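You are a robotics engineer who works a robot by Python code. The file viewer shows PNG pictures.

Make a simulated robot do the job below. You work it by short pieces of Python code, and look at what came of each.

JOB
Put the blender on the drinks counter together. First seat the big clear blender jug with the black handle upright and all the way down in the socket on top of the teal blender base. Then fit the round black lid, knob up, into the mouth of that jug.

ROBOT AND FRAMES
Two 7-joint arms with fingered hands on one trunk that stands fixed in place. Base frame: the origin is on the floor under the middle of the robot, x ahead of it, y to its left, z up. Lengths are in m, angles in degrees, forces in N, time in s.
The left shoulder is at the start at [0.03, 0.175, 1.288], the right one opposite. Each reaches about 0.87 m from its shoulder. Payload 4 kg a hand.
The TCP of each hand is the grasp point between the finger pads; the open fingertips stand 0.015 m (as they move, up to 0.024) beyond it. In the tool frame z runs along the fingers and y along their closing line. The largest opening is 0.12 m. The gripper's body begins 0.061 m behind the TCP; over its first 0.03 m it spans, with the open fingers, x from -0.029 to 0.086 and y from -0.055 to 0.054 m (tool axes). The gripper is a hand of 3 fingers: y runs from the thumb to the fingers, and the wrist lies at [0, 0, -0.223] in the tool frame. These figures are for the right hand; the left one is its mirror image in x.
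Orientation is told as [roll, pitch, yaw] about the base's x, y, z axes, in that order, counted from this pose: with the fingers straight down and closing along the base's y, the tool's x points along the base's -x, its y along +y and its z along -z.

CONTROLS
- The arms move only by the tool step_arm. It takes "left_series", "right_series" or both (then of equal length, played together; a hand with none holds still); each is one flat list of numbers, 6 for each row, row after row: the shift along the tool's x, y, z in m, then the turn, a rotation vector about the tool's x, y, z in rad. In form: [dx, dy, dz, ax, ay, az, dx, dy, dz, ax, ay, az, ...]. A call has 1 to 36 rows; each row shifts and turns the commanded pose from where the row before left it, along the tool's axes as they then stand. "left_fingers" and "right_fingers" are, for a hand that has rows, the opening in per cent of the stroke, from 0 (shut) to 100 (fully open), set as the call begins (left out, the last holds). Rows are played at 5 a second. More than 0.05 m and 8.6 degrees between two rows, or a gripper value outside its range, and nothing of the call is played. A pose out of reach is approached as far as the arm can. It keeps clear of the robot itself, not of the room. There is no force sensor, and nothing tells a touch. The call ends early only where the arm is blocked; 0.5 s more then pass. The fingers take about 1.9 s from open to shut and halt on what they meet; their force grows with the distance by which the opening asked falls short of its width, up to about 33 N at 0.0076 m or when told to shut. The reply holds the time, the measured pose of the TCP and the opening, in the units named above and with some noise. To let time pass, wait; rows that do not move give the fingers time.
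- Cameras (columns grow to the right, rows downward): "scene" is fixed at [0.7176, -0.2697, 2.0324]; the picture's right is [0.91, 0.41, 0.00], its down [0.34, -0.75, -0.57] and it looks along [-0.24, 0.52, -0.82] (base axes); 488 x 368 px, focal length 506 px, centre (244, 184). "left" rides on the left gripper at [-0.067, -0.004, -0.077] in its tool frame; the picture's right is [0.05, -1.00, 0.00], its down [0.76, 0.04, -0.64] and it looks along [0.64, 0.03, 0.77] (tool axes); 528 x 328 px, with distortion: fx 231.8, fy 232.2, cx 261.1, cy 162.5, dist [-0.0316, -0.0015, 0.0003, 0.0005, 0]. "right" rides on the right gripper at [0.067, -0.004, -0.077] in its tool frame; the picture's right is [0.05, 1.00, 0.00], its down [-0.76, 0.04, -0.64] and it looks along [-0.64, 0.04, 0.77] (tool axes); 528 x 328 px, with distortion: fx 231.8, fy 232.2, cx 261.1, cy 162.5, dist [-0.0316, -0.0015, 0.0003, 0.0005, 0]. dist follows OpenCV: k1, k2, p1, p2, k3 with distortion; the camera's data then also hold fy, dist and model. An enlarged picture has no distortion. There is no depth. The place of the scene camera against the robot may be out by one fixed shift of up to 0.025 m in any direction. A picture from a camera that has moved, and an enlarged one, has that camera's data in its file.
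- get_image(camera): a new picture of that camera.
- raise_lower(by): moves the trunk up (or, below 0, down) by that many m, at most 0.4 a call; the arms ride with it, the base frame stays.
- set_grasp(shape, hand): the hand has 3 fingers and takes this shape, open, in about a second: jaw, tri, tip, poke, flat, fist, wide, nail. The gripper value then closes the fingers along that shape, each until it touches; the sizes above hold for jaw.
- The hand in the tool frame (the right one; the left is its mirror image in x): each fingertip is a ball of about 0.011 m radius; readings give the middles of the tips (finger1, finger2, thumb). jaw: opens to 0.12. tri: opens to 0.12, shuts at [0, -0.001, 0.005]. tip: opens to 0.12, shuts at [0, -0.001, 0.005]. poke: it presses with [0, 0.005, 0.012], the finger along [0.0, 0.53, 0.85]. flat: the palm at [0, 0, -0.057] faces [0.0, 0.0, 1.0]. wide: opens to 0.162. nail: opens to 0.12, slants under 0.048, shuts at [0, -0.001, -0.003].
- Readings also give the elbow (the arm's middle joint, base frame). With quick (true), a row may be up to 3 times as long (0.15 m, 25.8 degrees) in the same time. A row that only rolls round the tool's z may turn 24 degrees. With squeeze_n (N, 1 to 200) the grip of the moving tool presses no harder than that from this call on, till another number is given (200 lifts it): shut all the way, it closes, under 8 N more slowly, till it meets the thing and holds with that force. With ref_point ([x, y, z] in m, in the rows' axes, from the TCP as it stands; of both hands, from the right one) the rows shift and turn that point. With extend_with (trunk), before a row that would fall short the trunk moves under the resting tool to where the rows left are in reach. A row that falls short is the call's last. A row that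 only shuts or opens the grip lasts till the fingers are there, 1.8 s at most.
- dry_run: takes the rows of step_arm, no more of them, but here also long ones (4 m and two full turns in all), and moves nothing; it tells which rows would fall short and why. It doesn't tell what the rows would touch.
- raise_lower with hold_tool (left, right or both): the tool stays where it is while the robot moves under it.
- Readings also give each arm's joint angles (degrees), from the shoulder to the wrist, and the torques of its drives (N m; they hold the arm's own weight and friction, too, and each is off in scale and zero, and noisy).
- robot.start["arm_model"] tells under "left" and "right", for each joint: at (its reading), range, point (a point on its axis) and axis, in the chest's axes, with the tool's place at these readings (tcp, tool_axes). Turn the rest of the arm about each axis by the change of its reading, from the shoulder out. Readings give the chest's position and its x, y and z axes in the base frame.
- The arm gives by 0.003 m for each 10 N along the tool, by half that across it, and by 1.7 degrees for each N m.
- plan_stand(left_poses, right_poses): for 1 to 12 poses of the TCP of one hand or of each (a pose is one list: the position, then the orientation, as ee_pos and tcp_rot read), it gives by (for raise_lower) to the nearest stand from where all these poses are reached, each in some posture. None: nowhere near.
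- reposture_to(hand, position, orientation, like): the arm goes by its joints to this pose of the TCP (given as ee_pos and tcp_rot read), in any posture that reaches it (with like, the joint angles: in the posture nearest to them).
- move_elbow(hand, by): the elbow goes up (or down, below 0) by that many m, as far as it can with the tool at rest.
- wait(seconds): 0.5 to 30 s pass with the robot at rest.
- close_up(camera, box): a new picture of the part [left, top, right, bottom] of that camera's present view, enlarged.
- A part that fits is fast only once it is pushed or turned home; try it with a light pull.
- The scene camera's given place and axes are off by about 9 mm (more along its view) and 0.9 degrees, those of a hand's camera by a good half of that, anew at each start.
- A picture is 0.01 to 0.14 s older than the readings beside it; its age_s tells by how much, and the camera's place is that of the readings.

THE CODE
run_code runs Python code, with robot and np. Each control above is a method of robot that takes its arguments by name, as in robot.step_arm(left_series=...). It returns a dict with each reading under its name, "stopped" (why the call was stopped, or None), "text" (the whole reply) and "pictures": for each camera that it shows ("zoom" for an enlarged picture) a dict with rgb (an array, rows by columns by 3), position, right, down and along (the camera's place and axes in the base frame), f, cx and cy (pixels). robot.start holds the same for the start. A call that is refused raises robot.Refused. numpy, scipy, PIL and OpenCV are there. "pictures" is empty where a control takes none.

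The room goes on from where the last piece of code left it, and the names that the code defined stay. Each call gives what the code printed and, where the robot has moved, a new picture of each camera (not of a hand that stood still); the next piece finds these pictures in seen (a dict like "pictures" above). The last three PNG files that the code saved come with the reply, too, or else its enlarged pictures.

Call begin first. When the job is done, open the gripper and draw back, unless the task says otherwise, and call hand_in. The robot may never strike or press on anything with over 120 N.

Request:
begin()

```text
The code runs in /workdir/runs/start0.
t: 0.0
left_ee_pos: [0.3436, 0.5215, 1.2772]
left_tcp_rot: [0.0, 0.0, 0.0]
left_opening: 0.1201
left_shape: jaw
left_fingertips: [[-0.0144, 0.0716, 0.0052], [0.0149, 0.071, 0.0047], [-0.0004, -0.072, 0.003]]
left_joint angles: [26.8, 10.0, -14.2, 87.9, -13.5, 69.7, 52.8]
left_joint torques: [-2.82, -11.95, 1.24, -6.03, -0.04, -0.05, -0.04]
left_elbow: [0.1078, 0.3301, 1.5745]
right_ee_pos: [0.4457, 0.0355, 1.2604]
right_tcp_rot: [0.1, 0.0, 0.0]
right_opening: 0.12
right_shape: jaw
right_fingertips: [[0.0155, 0.0693, 0.0057], [-0.0146, 0.0697, 0.0047], [-0.0004, -0.0724, 0.0034]]
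right_joint angles: [-31.1, 34.6, 2.1, 89.6, -19.4, 68.2, -47.9]
right_joint torques: [-3.54, -14.37, 3.39, -5.2, 0.03, 0.02, 0.0]
right_elbow: [0.2175, -0.1529, 1.5606]
trunk travel left (down, up): [-0.35, 0.19]
chest position: [0.0009, 0.0004, 1.287]
chest axes: [[1.0, 0.0002, -0.0003], [-0.0002, 1.0, -0.0001], [0.0003, 0.0001, 1.0]]
at 0 s; pictures: scene, right, left
```

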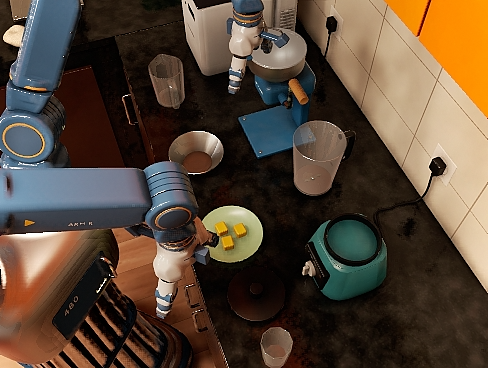

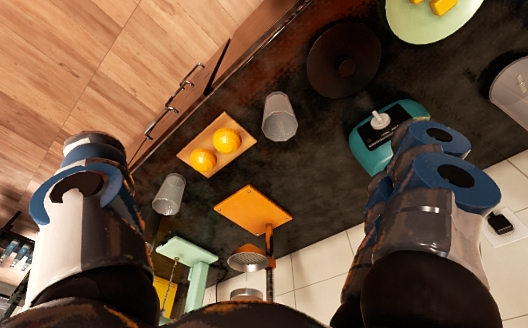

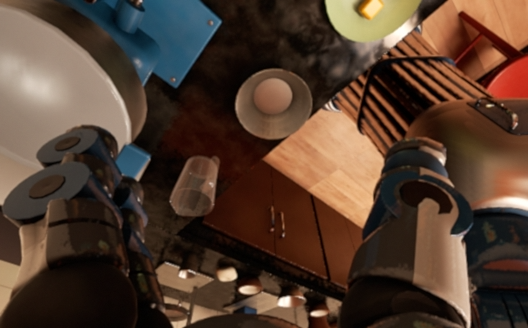

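```python
import json
print({k:v for k,v in robot.start.items() if k not in ('pictures','text')})
for k,p in robot.start['pictures'].items():
    print(k,{a:b for a,b in p.items() if a!='rgb'})
r=robot.close_up(camera='scene',box=[270,100,390,210])
z1=r['pictures']['zoom']
r=robot.close_up(camera='scene',box=[285,195,405,315])
z2=r['pictures']['zoom']
r=robot.close_up(camera='scene',box=[200,245,320,355])
z3=r['pictures']['zoom']
print(r['text'])
print({a:b for a,b in z3.items() if a!='rgb'},z3['rgb'].shape)
```

```text
{'stopped': None, 't': 0.0, 'left_ee_pos': [0.3436, 0.5215, 1.2772], 'left_tcp_rot': [0.0, 0.0, 0.0], 'left_opening': 0.1201, 'left_shape': 'jaw', 'left_fingertips': [[-0.0144, 0.0716, 0.0052], [0.0149, 0.071, 0.0047], [-0.0004, -0.072, 0.003]], 'left_joint angles': [26.8, 10.0, -14.2, 87.9, -13.5, 69.7, 52.8], 'left_joint torques': [-2.82, -11.95, 1.24, -6.03, -0.04, -0.05, -0.04], 'left_elbow': [0.1078, 0.3301, 1.5745], 'right_ee_pos': [0.4457, 0.0355, 1.2604], 'right_tcp_rot': [0.1, 0.0, 0.0], 'right_opening': 0.12, 'right_shape': 'jaw', 'right_fingertips': [[0.0155, 0.0693, 0.0057], [-0.0146, 0.0697, 0.0047], [-0.0004, -0.0724, 0.0034]], 'right_joint angles': [-31.1, 34.6, 2.1, 89.6, -19.4, 68.2, -47.9], 'right_joint torques': [-3.54, -14.37, 3.39, -5.2, 0.03, 0.02, 0.0], 'right_elbow': [0.2175, -0.1529, 1.5606], 'trunk travel left (down, up)': [-0.35, 0.19], 'chest position': [0.0009, 0.0004, 1.287], 'chest axes': [[1.0, 0.0002, -0.0003], [-0.0002, 1.0, -0.0001], [0.0003, 0.0001, 1.0]], 'arm_model': {'left': {'at': [26.84, 9.95, -14.2, 87.9, -13.53, 69.69, 52.75], 'range': [[-129.0, 129.0], [-84.0, 118.0], [-147.0, 147.0], [2.0, 147.0], [-164.0, 164.0], [-115.0, 115.0], [-172.0, 172.0]], 'point': [[0.0296, 0.1201, -0.1501], [0.0296, 0.1749, 0.0002],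 [0.045, 0.216, 0.0899], [0.1075, 0.3316, 0.2856], [0.1854, 0.4015, 0.2843], [0.3414, 0.5201, 0.2119], [0.3414, 0.5201, 0.1418]], 'axis': [[-0.0003, 0.3428, 0.9394], [-0.4515, 0.8382, -0.306], [-0.1539, -0.411, -0.8986], [-0.6532, 0.7246, -0.2195], [-0.7465, -0.5678, 0.3469], [-0.6055, 0.7959, -0.0002], [-0.0004, -0.0001, 1.0]], 'slides': [False, False, False, False, False, False, False], 'tcp': [0.3415, 0.5201, -0.0107], 'tool_axes': [[-1.0, -0.0003, -0.0004], [-0.0003, 1.0, 0.0001], [0.0004, 0.0001, -1.0]]}, 'right': {'at': [-31.06, 34.63, 2.08, 89.59, -19.35, 68.21, -47.92], 'range': [[-129.0, 129.0], [-84.0, 118.0], [-147.0, 147.0], [2.0, 147.0], [-164.0, 164.0], [-115.0, 115.0], [-172.0, 172.0]], 'point': [[0.0296, -0.1202, -0.1501], [0.0296, -0.1751, 0.0002], [0.0782, -0.1758, 0.0874], [0.2162, -0.1549, 0.2774], [0.3013, -0.0942, 0.2725], [0.4452, 0.0359, 0.195], [0.4453, 0.0359, 0.125]], 'axis': [[0.0003, 0.343, -0.9394], [-0.516, 0.8047, 0.2936], [0.4865, -0.0068, 0.8737], [-0.5413, 0.7826, 0.3075], [0.6892, 0.6225, -0.3708], [-0.6703, 0.7421, -0.0002], [0.0004, 0.0001, -1.0]], 'slides': [False, False, False, False, False, False, False], 'tcp': [0.4453, 0.0359, -0.0276], 'tool_axes': [[-1.0, -0.0002, -0.0004], [-0.0002, 1.0, 0.0001], [0.0004, 0.0001, -1.0]]}}}
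scene {'position': array([ 0.7176, -0.2697,  2.0324]), 'right': array([0.9102, 0.4142, 0.    ]), 'down': array([ 0.3397, -0.7464, -0.5723]), 'along': array([-0.237 ,  0.5209, -0.8201]), 'f': 505.5, 'cx': 244.0, 'cy': 184.0, 'age_s': 0.074}
right {'position': array([0.3777, 0.0311, 1.3385]), 'right': array([-5.370e-02,  9.985e-01, -9.000e-04]), 'down': array([0.7641, 0.0416, 0.6438]), 'along': array([ 0.6428,  0.0339, -0.7652]), 'f': 231.8, 'cx': 261.1, 'cy': 162.5, 'fy': 232.2, 'dist': array([-0.0316, -0.0015,  0.0003,  0.0005,  0.    ]), 'model': 'radial', 'age_s': 0.071}
left {'position': array([0.4085, 0.5175, 1.353 ]), 'right': array([-5.330e-02, -9.986e-01,  8.000e-04]), 'down': array([-0.7644,  0.0413,  0.6434]), 'along': array([-0.6424,  0.0336, -0.7656]), 'f': 231.8, 'cx': 261.1, 'cy': 162.5, 'fy': 232.2, 'dist': array([-0.0316, -0.0015,  0.0003,  0.0005,  0.    ]), 'model': 'radial', 'age_s': 0.079}
3.35 times; it has an f, cx and cy of its own
{'position': array([ 0.7176, -0.2697,  2.0324]), 'right': array([0.9102, 0.4142, 0.    ]), 'down': array([ 0.3397, -0.7464, -0.5723]), 'along': array([-0.237 ,  0.5209, -0.8201]), 'f': 1691.2, 'cx': 190.5, 'cy': -204.1, 'age_s': 0.074} (368, 488, 3)
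at 0 s; pictures: 002_zoom.png, 003_zoom.png, 004_zoom.png
```

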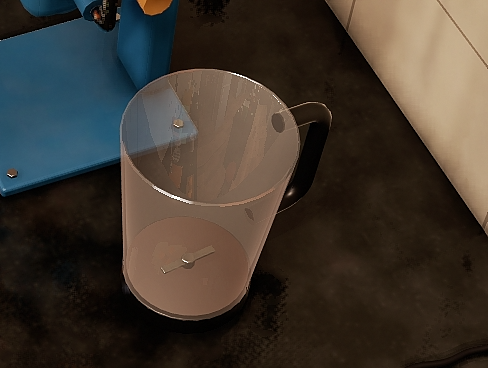

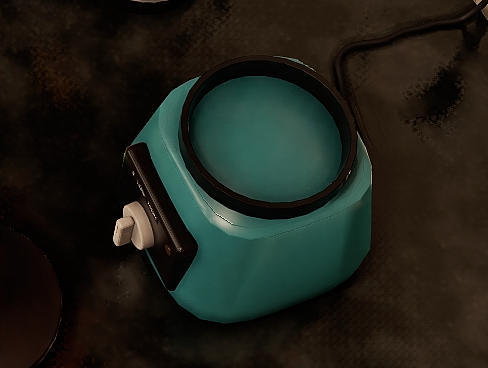

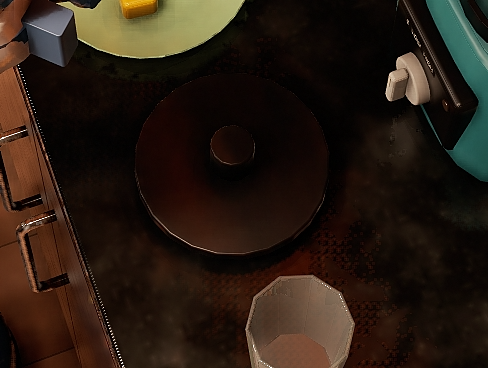

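```python
import cv2
from scipy.spatial.transform import Rotation as Rot
from PIL import Image
np.set_printoptions(precision=4,suppress=True)
R0=np.diag([-1.,1,-1])
def Rof(rpy): return Rot.from_euler('xyz',rpy,degrees=True).as_matrix()@R0
def rpyof(R): return Rot.from_matrix(R@R0.T).as_euler('xyz',degrees=True)
def Kof(p): return np.array([[p['f'],0,p['cx']],[0,p.get('fy',p['f']),p['cy']],[0,0,1.]])
def Cof(p): return np.array([p['right'],p['down'],p['along']],float)
def ray(p,u,v):
    d=np.array(p['dist'],float) if p.get('dist') is not None else np.zeros(5)
    x=cv2.undistortPoints(np.array([[[u,v]]],float),Kof(p),d)[0,0]
    w=Cof(p).T@np.array([x[0],x[1],1.]); return np.array(p['position'],float),w/np.linalg.norm(w)
def proj(p,P):
    P=np.atleast_2d(np.array(P,float)); q=(P-np.array(p['position']))@Cof(p).T
    d=np.array(p['dist'],float) if p.get('dist') is not None else np.zeros(5)
    return cv2.projectPoints(q,np.zeros(3),np.zeros(3),Kof(p),d)[0][:,0]
def onz(p,u,v,z):
    o,w=ray(p,u,v); return o+w*(z-o[2])/w[2]
def tri(*obs):
    A=np.zeros((3,3));b=np.zeros(3);rs=[ray(*o) for o in obs]
    for o,w in rs:
        M=np.eye(3)-np.outer(w,w);A+=M;b+=M@o
    P=np.linalg.solve(A,b)
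    return P,[round(float(np.linalg.norm(np.cross(P-o,w))),4) for o,w in rs]
S0=robot.start['pictures']
print('knob',tri((z3,232,145),(S0['right'],347,68)))
print('dial',tri((z2,121,229),(S0['right'],375,113)))
print('bowl',tri((S0['scene'],197,162),(S0['left'],273,95)))
def up(p,box=None,s=3,name='a.png',gamma=1.0):
    im=p['rgb']
    if box: im=im[box[1]:box[3],box[0]:box[2]]
    im=(255*(im/255.)**gamma).astype(np.uint8)
    im=cv2.resize(im,None,fx=s,fy=s,interpolation=cv2.INTER_CUBIC)
    Image.fromarray(im).save(name)
up(S0['scene'],s=2.5,name='a.png',gamma=0.6)
up(S0['right'],s=2.5,name='b.png',gamma=0.6)
```

```text
knob (array([0.5313, 0.2212, 0.8233]), [0.0047, 0.0047])
dial (array([0.6261, 0.3125, 0.8406]), [0.0043, 0.0043])
bowl (array([0.2006, 0.5015, 0.8478]), [0.0146, 0.0146])
at 0 s; pictures: a.png, b.png
```

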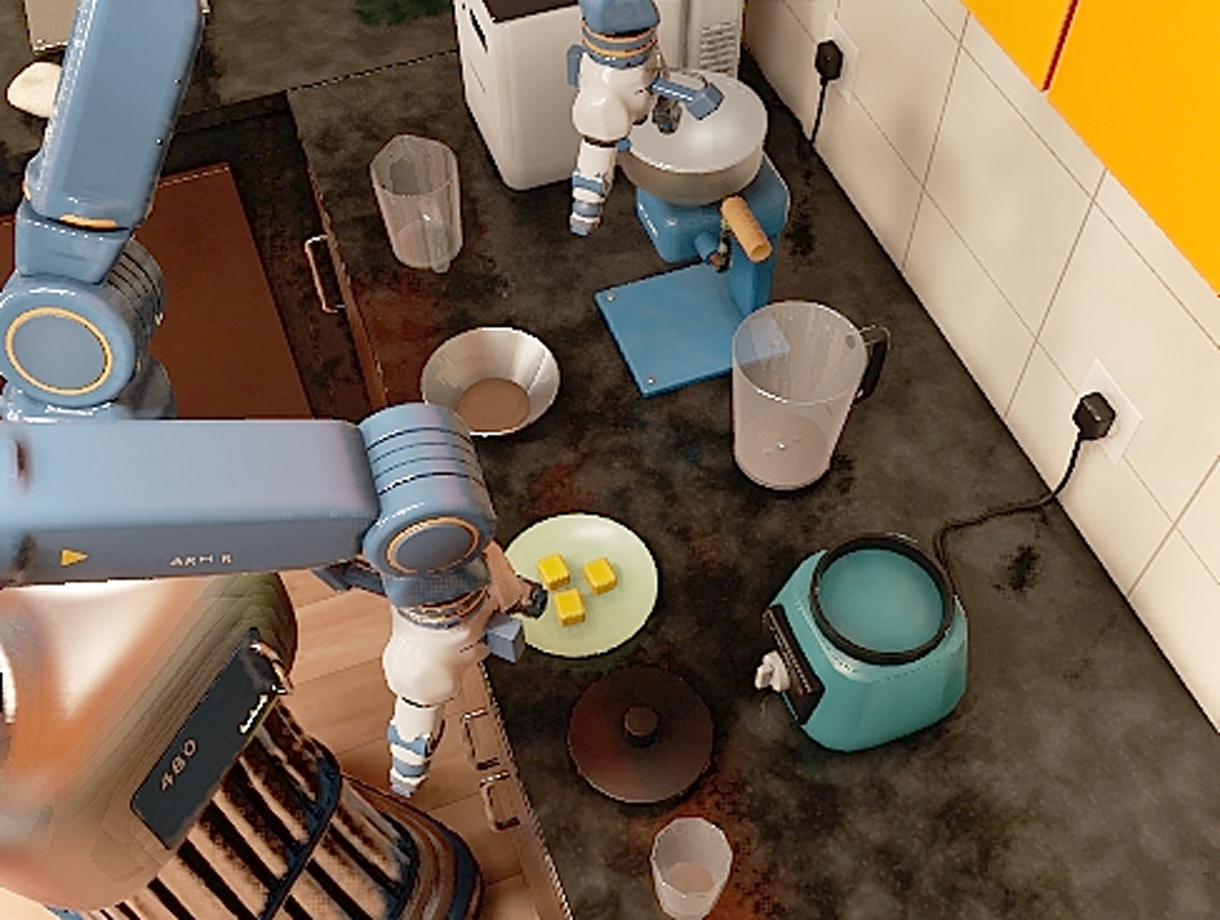

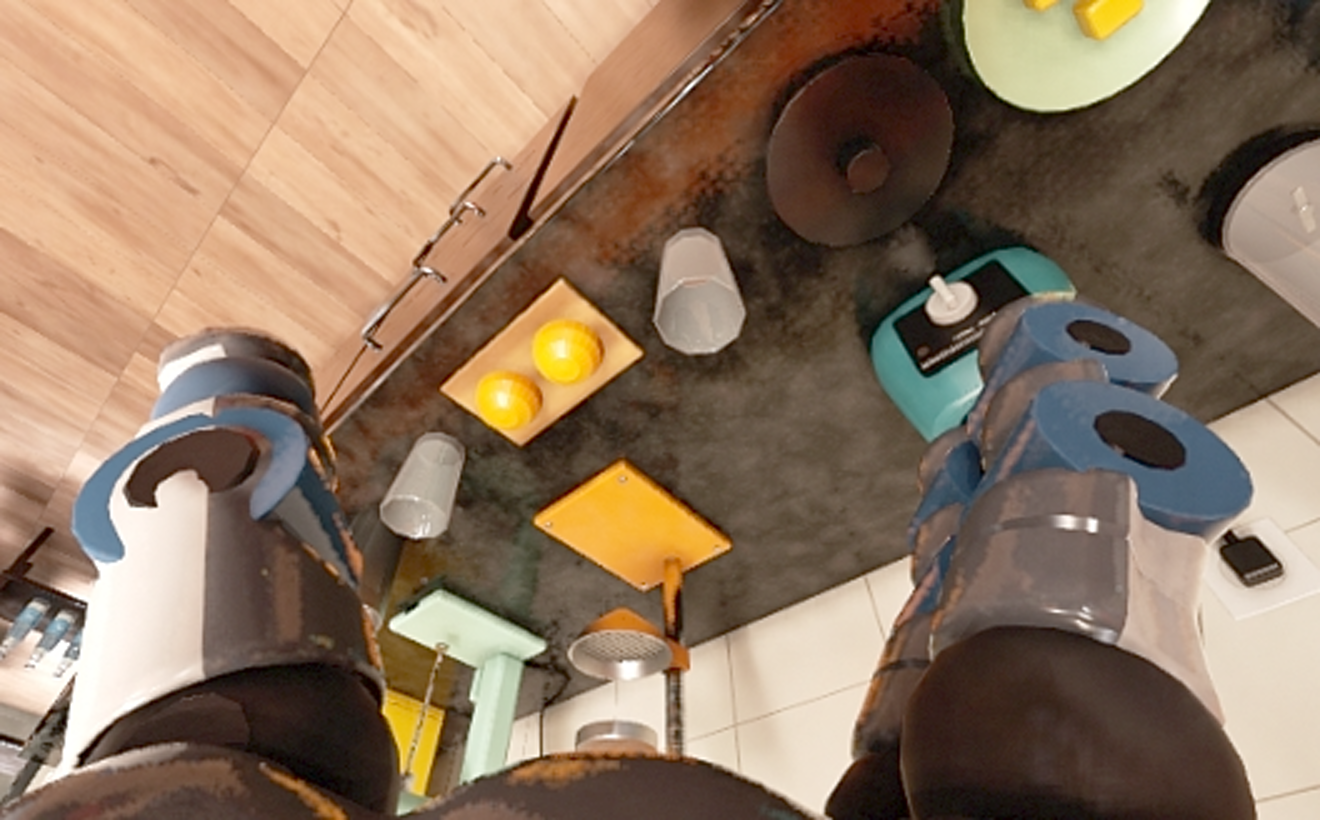

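```python
sc=S0['scene']
print('blade',tri((z1,187,261),(S0['right'],1302/2.5,210/2.5)))
print('cube',tri((sc,600/2.5,571/2.5),(S0['right'],1108/2.5,14/2.5)))
for z in (0.78,0.80):
  print(z)
  for n,(u,v) in dict(jugbot=(785,448),wall1=(900,270),wall2=(1130,600),edge1=(385,390),edge2=(570,900),plate=(580,585),bluecorner=(645,395),blue2=(597,295),blue3=(790,355),lid=(640,738),glass=(690,885)).items():
    print(n,onz(sc,u/2.5,v/2.5,z))
for z in (0.95,0.98,1.0,1.02,1.05):
    a=onz(z1,121,135,z);b=onz(z1,299,140,z);print(z,(a+b)/2,np.linalg.norm(a-b))
for z in (0.88,0.9,0.92,0.95):
    a=onz(z2,180,130,z);b=onz(z2,357,142,z);print(z,(a+b)/2,np.linalg.norm(a-b))
print(np.linalg.norm(onz(z1,124,270,0.81)-onz(z1,250,270,0.81)))
print(np.linalg.norm(onz(z3,136,165,0.81)-onz(z3,329,165,0.81)),np.linalg.norm(onz(z3,211,145,0.82)-onz(z3,254,145,0.82)))
```

```text
blade (array([0.5361, 0.5986, 0.8496]), [0.0165, 0.0165])
cube (array([0.4089, 0.3806, 0.8015]), [0.0106, 0.0106])
0.78
jugbot [0.5421 0.6302 0.78  ]
wall1 [0.5825 0.9727 0.78  ]
wall2 [0.9659 0.5931 0.78  ]
edge1 [0.0538 0.5063 0.78  ]
edge2 [0.5363 0.0349 0.78  ]
plate [0.3962 0.3549 0.78  ]
bluecorner [0.3544 0.6344 0.78  ]
blue2 [0.2291 0.7621 0.78  ]
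blue3 [0.4978 0.7709 0.78  ]
lid [0.5314 0.2156 0.78  ]
glass [0.637  0.0965 0.78  ]
0.8
jugbot [0.5449 0.6158 0.8   ]
wall1 [0.5846 0.9528 0.8   ]
wall2 [0.9619 0.5793 0.8   ]
edge1 [0.0644 0.4939 0.8   ]
edge2 [0.5392 0.03   0.8   ]
plate [0.4013 0.3449 0.8   ]
bluecorner [0.3602 0.6199 0.8   ]
blue2 [0.2369 0.7456 0.8   ]
blue3 [0.5013 0.7543 0.8   ]
lid [0.5343 0.2078 0.8   ]
glass [0.6383 0.0907 0.8   ]
0.95 [0.5362 0.6371 0.95  ] 0.1472958781053229
0.98 [0.5412 0.6119 0.98  ] 0.1432133981134902
1.0 [0.5445 0.5952 1.    ] 0.14049174478560178
1.02 [0.5479 0.5784 1.02  ] 0.13777009145771318
1.05 [0.5529 0.5533 1.05  ] 0.13368761146588065
0.88 [0.7127 0.4202 0.88  ] 0.1480815132078328
0.9 [0.7128 0.4082 0.9   ] 0.14551154595327137
0.92 [0.7129 0.3962 0.92  ] 0.1429415786987099
0.95 [0.713  0.3783 0.95  ] 0.13908662781686765
0.11155868992573387
0.1476209771518835 0.03285589899762944
at 0 s; pictures: none, as the robot has not moved
```

```python
st=dict(robot.start)
def upd(r):
    for k,v in r.items():
        if k not in('pictures',): st[k]=v
    return r
def pose(h): return np.array(st[h+'_ee_pos']),Rof(st[h+'_tcp_rot'])
def rows_between(p0,Ra,p1,Rb,step=0.03,astep=6,nmin=1):
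    rv=Rot.from_matrix(Ra.T@Rb).as_rotvec()
    n=int(max(nmin,np.ceil(np.linalg.norm(p1-p0)/step),np.ceil(np.degrees(np.linalg.norm(rv))/astep)))
    out=[];R=Ra.copy();dR=Rot.from_rotvec(rv/n).as_matrix()
    for i in range(n):
        out.append(list(R.T@((p1-p0)/n))+list(rv/n));R=R@dR
    return out
def path(h,wps,step=0.03,astep=6,start=None):
    p,R=start if start is not None else pose(h);rows=[]
    for q,o in wps:
        q=np.array(q,float);Rb=R if o is None else (Rof(o) if np.ndim(o)==1 else np.array(o))
        rows+=rows_between(p,R,q,Rb,step,astep);p,R=q,Rb
    return rows
def flat(rows): return [float(x) for r in rows for x in r]
def show(h):
    print('t',st['t'],'stopped',st['stopped'],h,st[h+'_ee_pos'],st[h+'_tcp_rot'],'open',st[h+'_opening'],'\n  q',st[h+'_joint angles'],'tau',st[h+'_joint torques'],'elbow',st[h+'_elbow'],'chest',st['chest position'],'\n  tips',st[h+'_fingertips'])
def go(h,wps,step=0.03,astep=6,fingers=None,verbose=True,**kw):
    rows=path(h,wps,step,astep)
    for i in range(0,len(rows),36):
        a={h+'_series':flat(rows[i:i+36])}
        if fingers is not None:a[h+'_fingers']=fingers
        r=upd(robot.step_arm(**a,**kw))
        if r['stopped']: print(r['text']);break
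    if verbose: show(h)
    return r
def dry(h,wps,step=0.045,astep=8,start=None):
    rows=path(h,wps,step,astep)
    r=robot.dry_run(**{h+'_series':flat(rows)});print(len(rows),r['text']);return r
dry('left',[([0.40,0.44,1.18],[0,-70,35])])
for pz in ([0.545,0.61,0.96,0,-35,40],[0.713,0.40,1.12,0,-35,18],[0.545,0.61,0.87,0,-90,40],[0.713,0.40,1.0,0,-90,18]):
    print(robot.plan_stand(left_poses=[pz])['text'])
```

```text
10 left hand would fall short: row 10 (row 10: joint 4 at its end (1 is at the shoulder); short by 0.01 m and 6.0 degrees; the last pose is in reach with the trunk moved by 0.05 m; with extend_with the robot looks for a place from which the rows are in reach)
left fingertips at the last pose, as now bent (base frame): [[0.366, 0.503, 1.192], [0.357, 0.497, 1.164], [0.442, 0.381, 1.179]]
by: -0.1
by: 0.0
by: -0.2
by: -0.2
at 0 s; pictures: scene
```

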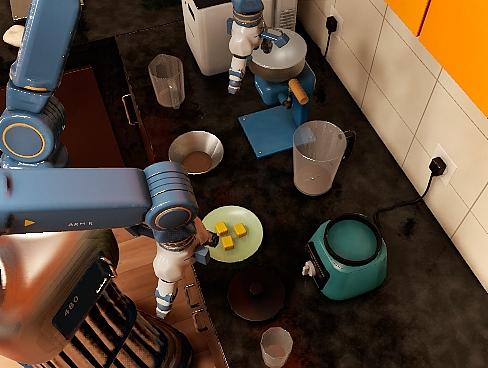

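```python
dry('left',[([0.45,0.47,1.17],[0,-60,35])])
go('left',[([0.45,0.47,1.17],[0,-60,35])])
```

```text
9 every row is in reach
left fingertips at the last pose, as now bent (base frame): [[0.417, 0.534, 1.18], [0.405, 0.525, 1.154], [0.492, 0.411, 1.169]]
t 3.5 stopped None left [0.4476, 0.4684, 1.1698] [0.6, -60.1, 34.3] open 0.1201 
  q [-26.0, 41.4, -73.4, 133.8, -15.8, -45.7, 121.7] tau [-3.91, -8.53, -3.42, -3.73, 0.28, -0.85, -0.01] elbow [0.2484, 0.1937, 1.5386] chest [0.0004, 0.0004, 1.2867] 
  tips [[-0.0144, 0.0716, 0.0052], [0.0149, 0.071, 0.0047], [-0.0004, -0.072, 0.003]]
at 4 s; pictures: scene, left
```

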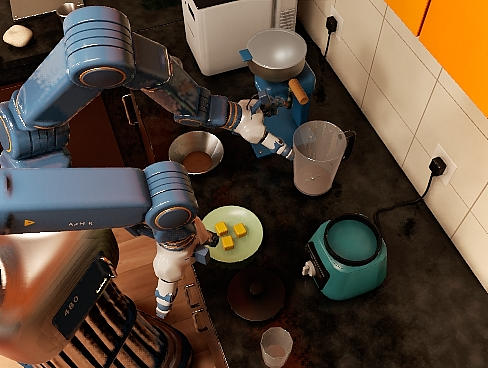

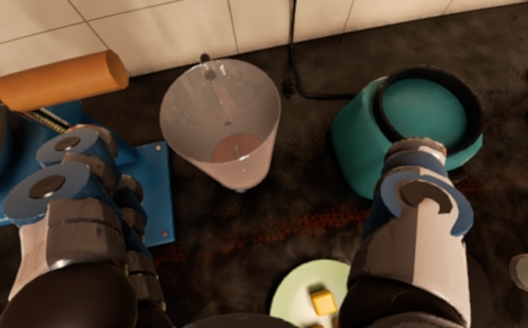

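```python
V={'A':seen['left'],'sA':seen['scene']}
print({a:b for a,b in V['A'].items() if a!='rgb'})
print('crank tip',tri((V['sA'],303,100),(V['A'],118,70)))
print('blade',tri((z1,187,261),(V['A'],238,153)))
r=robot.close_up(camera='left',box=[130,40,330,200]);V['Az1']=r['pictures']['zoom']
r=robot.close_up(camera='left',box=[320,50,510,200]);V['Az2']=r['pictures']['zoom']
r=robot.close_up(camera='scene',box=[215,60,365,200]);V['sAz']=r['pictures']['zoom']
up(V['Az1'],s=2,name='a.png',gamma=0.7);up(V['Az2'],s=2,name='b.png',gamma=0.7);up(V['sAz'],s=2,name='c.png',gamma=0.7)
```

```text
{'position': array([0.4235, 0.4466, 1.2657]), 'right': array([ 0.5474, -0.8353, -0.0513]), 'down': array([-0.7957, -0.5005, -0.341 ]), 'along': array([ 0.2591,  0.2275, -0.9386]), 'f': 231.8, 'cx': 261.1, 'cy': 162.5, 'fy': 232.2, 'dist': array([-0.0316, -0.0015,  0.0003,  0.0005,  0.    ]), 'model': 'radial', 'age_s': 0.09}
crank tip (array([0.4736, 0.628 , 1.1076]), [0.0103, 0.0103])
blade (array([0.5416, 0.6115, 0.8092]), [0.0005, 0.0005])
at 4 s; pictures: a.png, b.png, c.png
```

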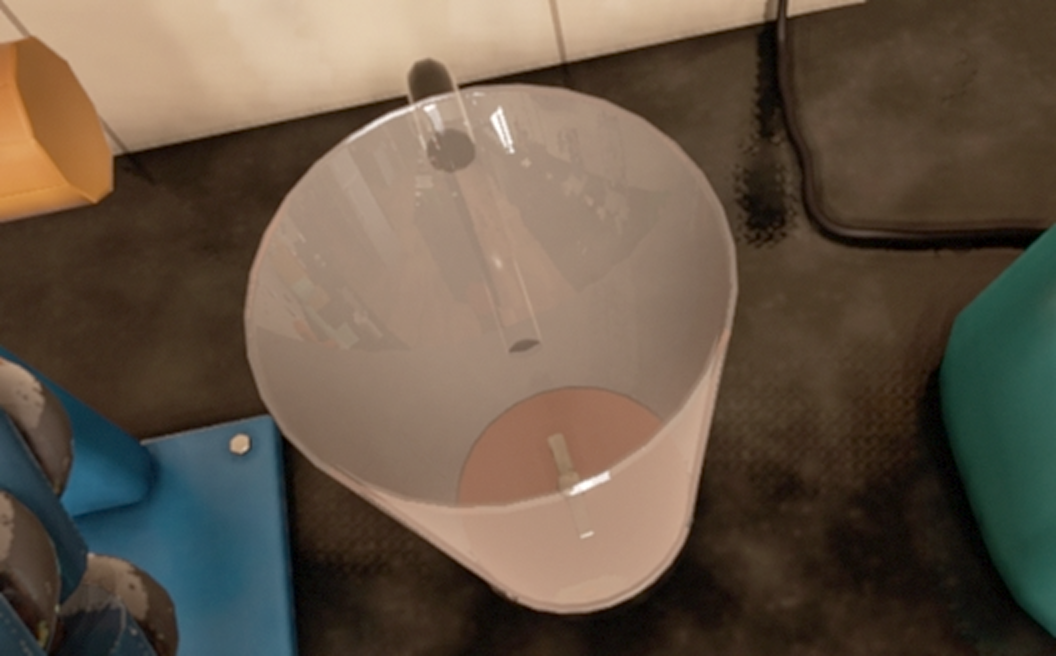

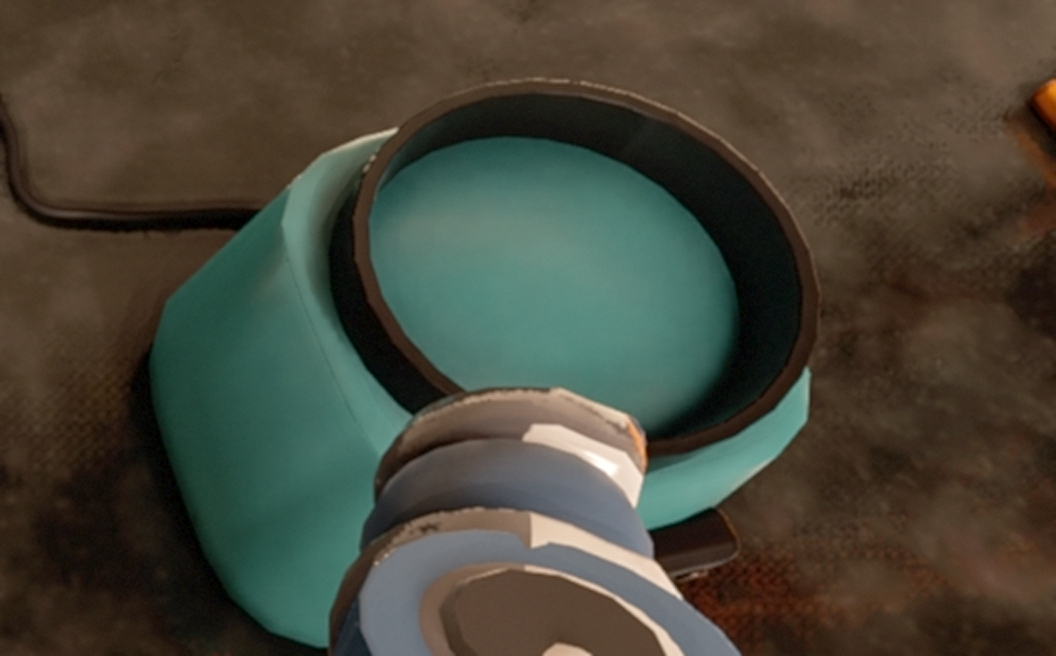

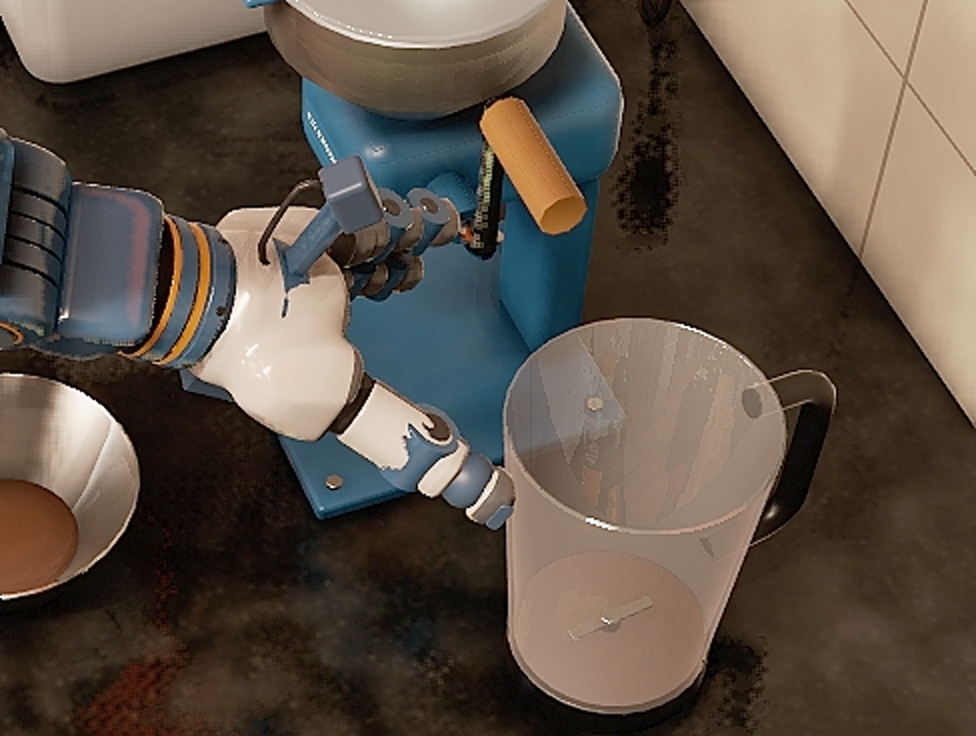

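```python
go('right',[([0.42,-0.12,1.26],[0,0,0])],verbose=False)
def snap(name,cam='left',box=None):
    robot.wait(seconds=0.5)
    r=robot.get_image(camera=cam) if box is None else robot.close_up(camera=cam,box=box)
    V[name]=r['pictures'][cam if box is None else 'zoom'];return V[name]
go('left',[([0.58,0.38,1.15],[0,-60,25])])
snap('B');up(V['B'],s=2.5,name='a.png',gamma=0.7)
go('left',[([0.56,0.40,1.10],[0,-75,65])])
snap('C');up(V['C'],s=2.5,name='b.png',gamma=0.7)
```

```text
t 6.9 stopped None left [0.5804, 0.3808, 1.1501] [-0.1, -59.8, 25.7] open 0.1201 
  q [-28.8, 52.9, -63.0, 116.8, -9.8, -35.1, 125.3] tau [-5.01, -12.25, -4.27, -4.1, 0.21, -0.94, -0.03] elbow [0.2877, 0.1418, 1.5039] chest [0.0006, 0.0006, 1.2875] 
  tips [[-0.0144, 0.0716, 0.0052], [0.0149, 0.071, 0.0047], [-0.0004, -0.072, 0.003]]
t 9.5 stopped None left [0.561, 0.4006, 1.1014] [-1.1, -75.0, 65.6] open 0.1201 
  q [-41.0, 114.6, -93.0, 102.4, 60.1, 7.8, 134.6] tau [-5.23, -13.83, -9.47, 1.31, -0.21, -0.79, -0.04] elbow [0.2829, -0.0312, 1.2176] chest [0.0007, 0.0001, 1.2862] 
  tips [[-0.0144, 0.0716, 0.0052], [0.0149, 0.071, 0.0047], [-0.0004, -0.072, 0.003]]
at 10 s; pictures: scene, right, left, a.png, b.png
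```

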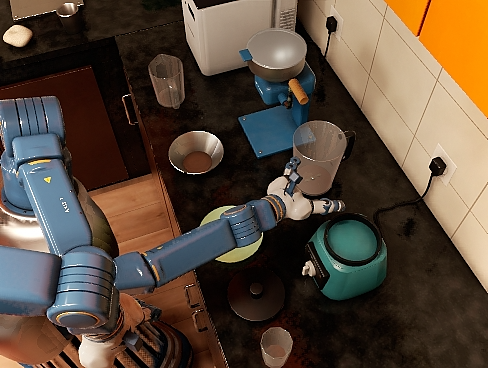

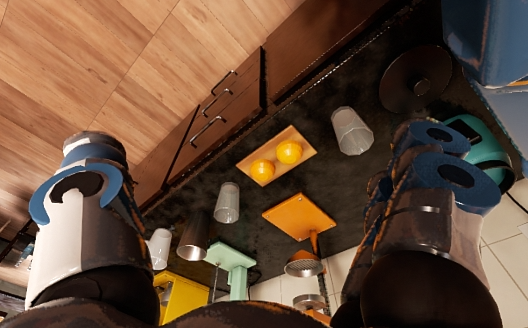

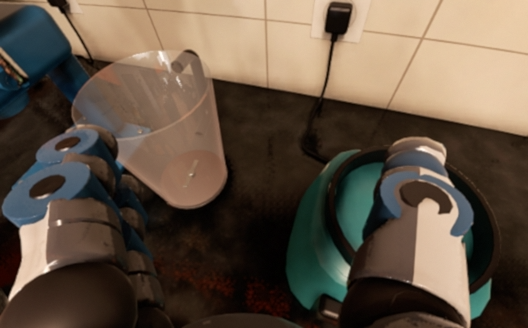

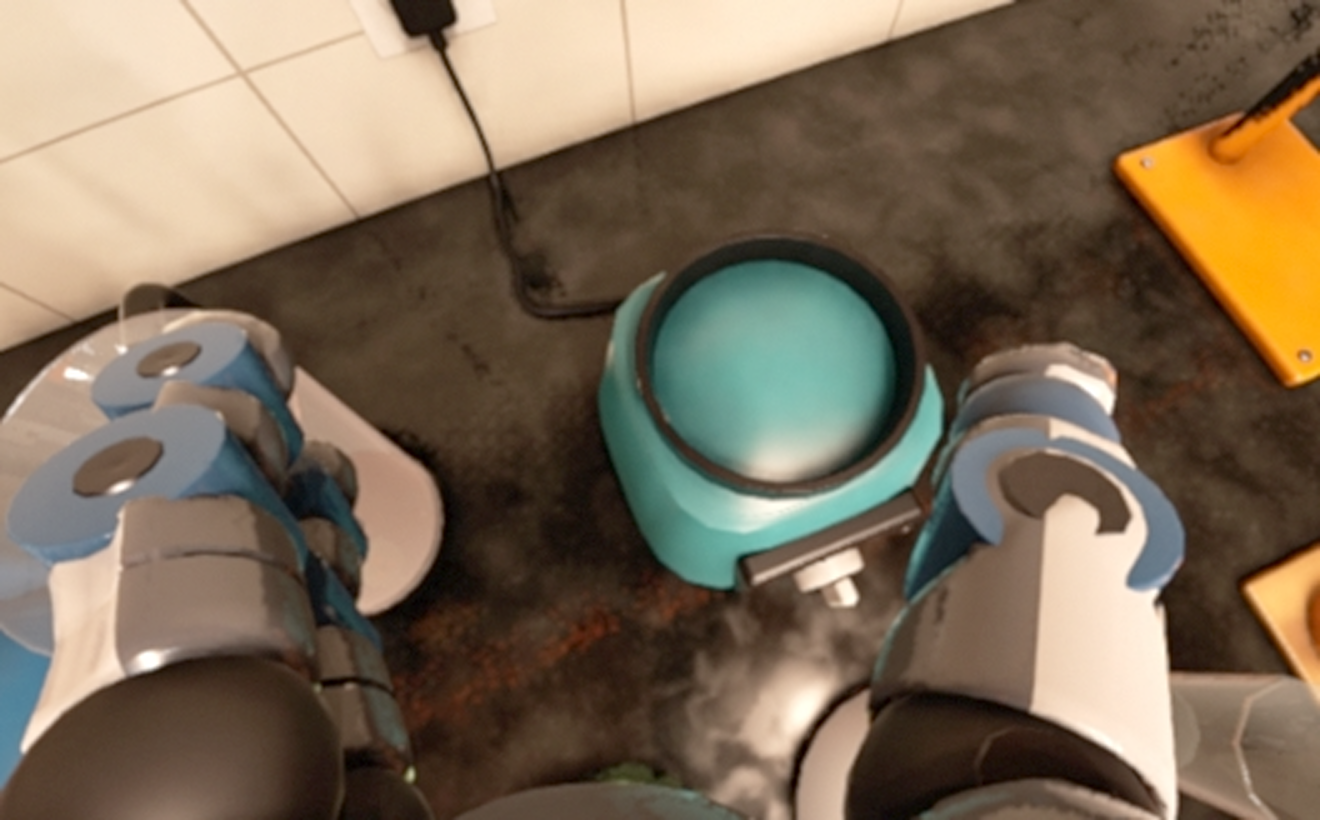

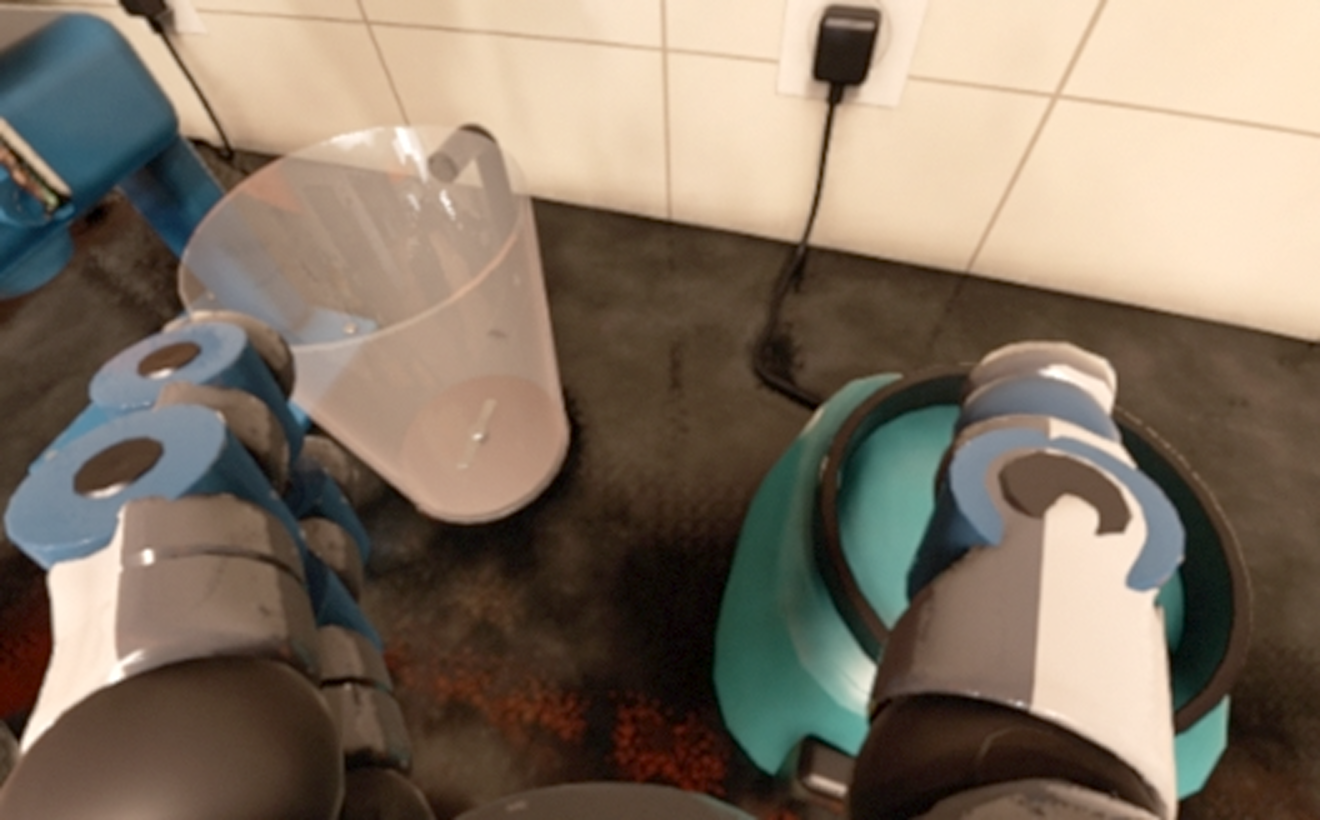

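```python
from scipy.optimize import least_squares
def circ(c,r,n=360,R=None):
    a=np.linspace(0,2*np.pi,n);P=np.c_[r*np.cos(a),r*np.sin(a),0*a]
    if R is not None:P=P@R.T
    return P+np.array(c)
def sc_(pts,s,off=(0,0)): return (np.array(pts,float)+0.5)/s-0.5+np.array(off)
def fitcirc(obs,x0,fixr=None,fixz=None):
    def res(x):
        out=[];r=fixr or x[3];z=fixz or x[2]
        for p,pts in obs:
            for u,v in pts:
                P=onz(p,u,v,z);out.append(np.hypot(P[0]-x[0],P[1]-x[1])-r)
        return np.array(out)
    s=least_squares(res,x0);return s.x,np.std(s.fun)
rimA=(V['Az1'],sc_([(246,320),(262,240),(310,168),(390,112),(510,84),(600,100),(680,150),(728,220),(737,280),(720,350),(670,425),(590,482),(480,507),(400,497),(320,465),(265,400)],2))
rimC=(V['C'],sc_([(180,275),(200,220),(260,168),(330,137),(400,125),(500,145),(527,195),(505,250),(450,298),(380,335),(310,348),(190,305)],2.5))
rimS=(z1,np.array([(121,135),(135,97),(165,75),(200,69),(245,76),(280,100),(299,140),(290,172),(260,196),(220,205),(175,198),(140,175)],float))
print('rim AC',fitcirc([rimA,rimC],[.54,.61,1,.07]));print('rim ACS',fitcirc([rimA,rimC,rimS],[.54,.61,1,.07]))
soB=(V['B'],sc_([(636,350),(650,295),(700,250),(775,231),(850,250),(905,300),(927,365),(910,435),(860,480),(790,497),(720,480),(660,425)],2.5))
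soA=(V['Az2'],sc_([(353,230),(375,155),(440,100),(540,78),(650,100),(750,165),(808,250),(820,310),(790,390),(720,440),(660,455),(365,290),(400,355)],2))
soC=(V['C'],sc_([(820,490),(845,420),(900,380),(960,364),(1130,415),(1200,480),(1245,570),(1245,660),(1200,725),(830,560),(870,640)],2.5))
print('sock',fitcirc([soA,soB,soC],[.71,.4,.92,.07]),fitcirc([soA,soB],[.71,.4,.92,.07]),fitcirc([soA,soC],[.71,.4,.92,.07]),fitcirc([soB,soC],[.71,.4,.92,.07]))
print('blade',tri((V['Az1'],571/2,485/2),(V['C'],479/2.5,435/2.5)))
print('crank tip',tri((V['sAz'],563/2,215/2),(V['Az1'],68/2,120/2)))
print('handle top root',tri((V['Az1'],451/2,150/2),(V['C'],443/2.5,167/2.5)))
print('screw',tri((V['Az1'],239/2,444/2),(V['C'],350/2.5,328/2.5)),tri((V['Az1'],239/2,444/2),(z1,178,124)))
```

```text
rim AC (array([0.5132, 0.5743, 1.0486, 0.0676]), np.float64(0.0011115792718495979))
rim ACS (array([0.5246, 0.5741, 1.0438, 0.0703]), np.float64(0.01364094154234695))
sock (array([0.6724, 0.3678, 1.0076, 0.0653]), np.float64(0.0015418140616259002)) (array([0.6701, 0.3694, 1.0114, 0.0644]), np.float64(0.0005849607534332797)) (array([0.6749, 0.3669, 1.0048, 0.0662]), np.float64(0.00152722393577171)) (array([0.6754, 0.3676, 1.0015, 0.0671]), np.float64(0.0014428864248705914))
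blade (array([0.5141, 0.5744, 0.8857]), [0.0019, 0.0019])
crank tip (array([0.4758, 0.632 , 1.1036]), [0.0117, 0.0117])
handle top root (array([0.5534, 0.6249, 1.0282]), [0.0008, 0.0008])
screw (array([0.4512, 0.7235, 0.8736]), [0.0012, 0.0012]) (array([0.463 , 0.8307, 0.7232]), [0.0003, 0.0003])
at 10 s; pictures: none, as the robot has not moved
```

```python
go('left',[([0.54,0.45,1.20],[0,-75,58])])
snap('D');up(V['D'],s=2.5,name='a.png',gamma=0.7)
go('left',[([0.50,0.42,1.22],[0,-50,25])])
snap('E');up(V['E'],s=2.5,name='b.png',gamma=0.7)
```

```text
t 11.2 stopped None left [0.5403, 0.4496, 1.1979] [0.2, -74.9, 57.8] open 0.1201 
  q [-39.4, 77.6, -81.3, 114.2, 39.1, -20.1, 121.2] tau [-5.73, -12.06, -7.96, -2.66, 0.18, -0.95, 0.01] elbow [0.3073, 0.0298, 1.4081] chest [0.0004, 0.0004, 1.2862] 
  tips [[-0.0144, 0.0716, 0.0052], [0.0149, 0.071, 0.0047], [-0.0004, -0.072, 0.003]]
t 13.5 stopped None left [0.4991, 0.4194, 1.2211] [0.0, -50.2, 25.1] open 0.1201 
  q [-33.2, 22.5, -66.3, 123.6, -21.3, -14.5, 110.5] tau [-3.14, -5.93, -0.68, -5.63, -0.03, -0.98, -0.07] elbow [0.1674, 0.2318, 1.5906] chest [-0.0003, 0.0004, 1.2881] 
  tips [[-0.0144, 0.0716, 0.0052], [0.0149, 0.071, 0.0047], [-0.0004, -0.072, 0.003]]
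at 14 s; pictures: scene, left, a.png, b.png
```

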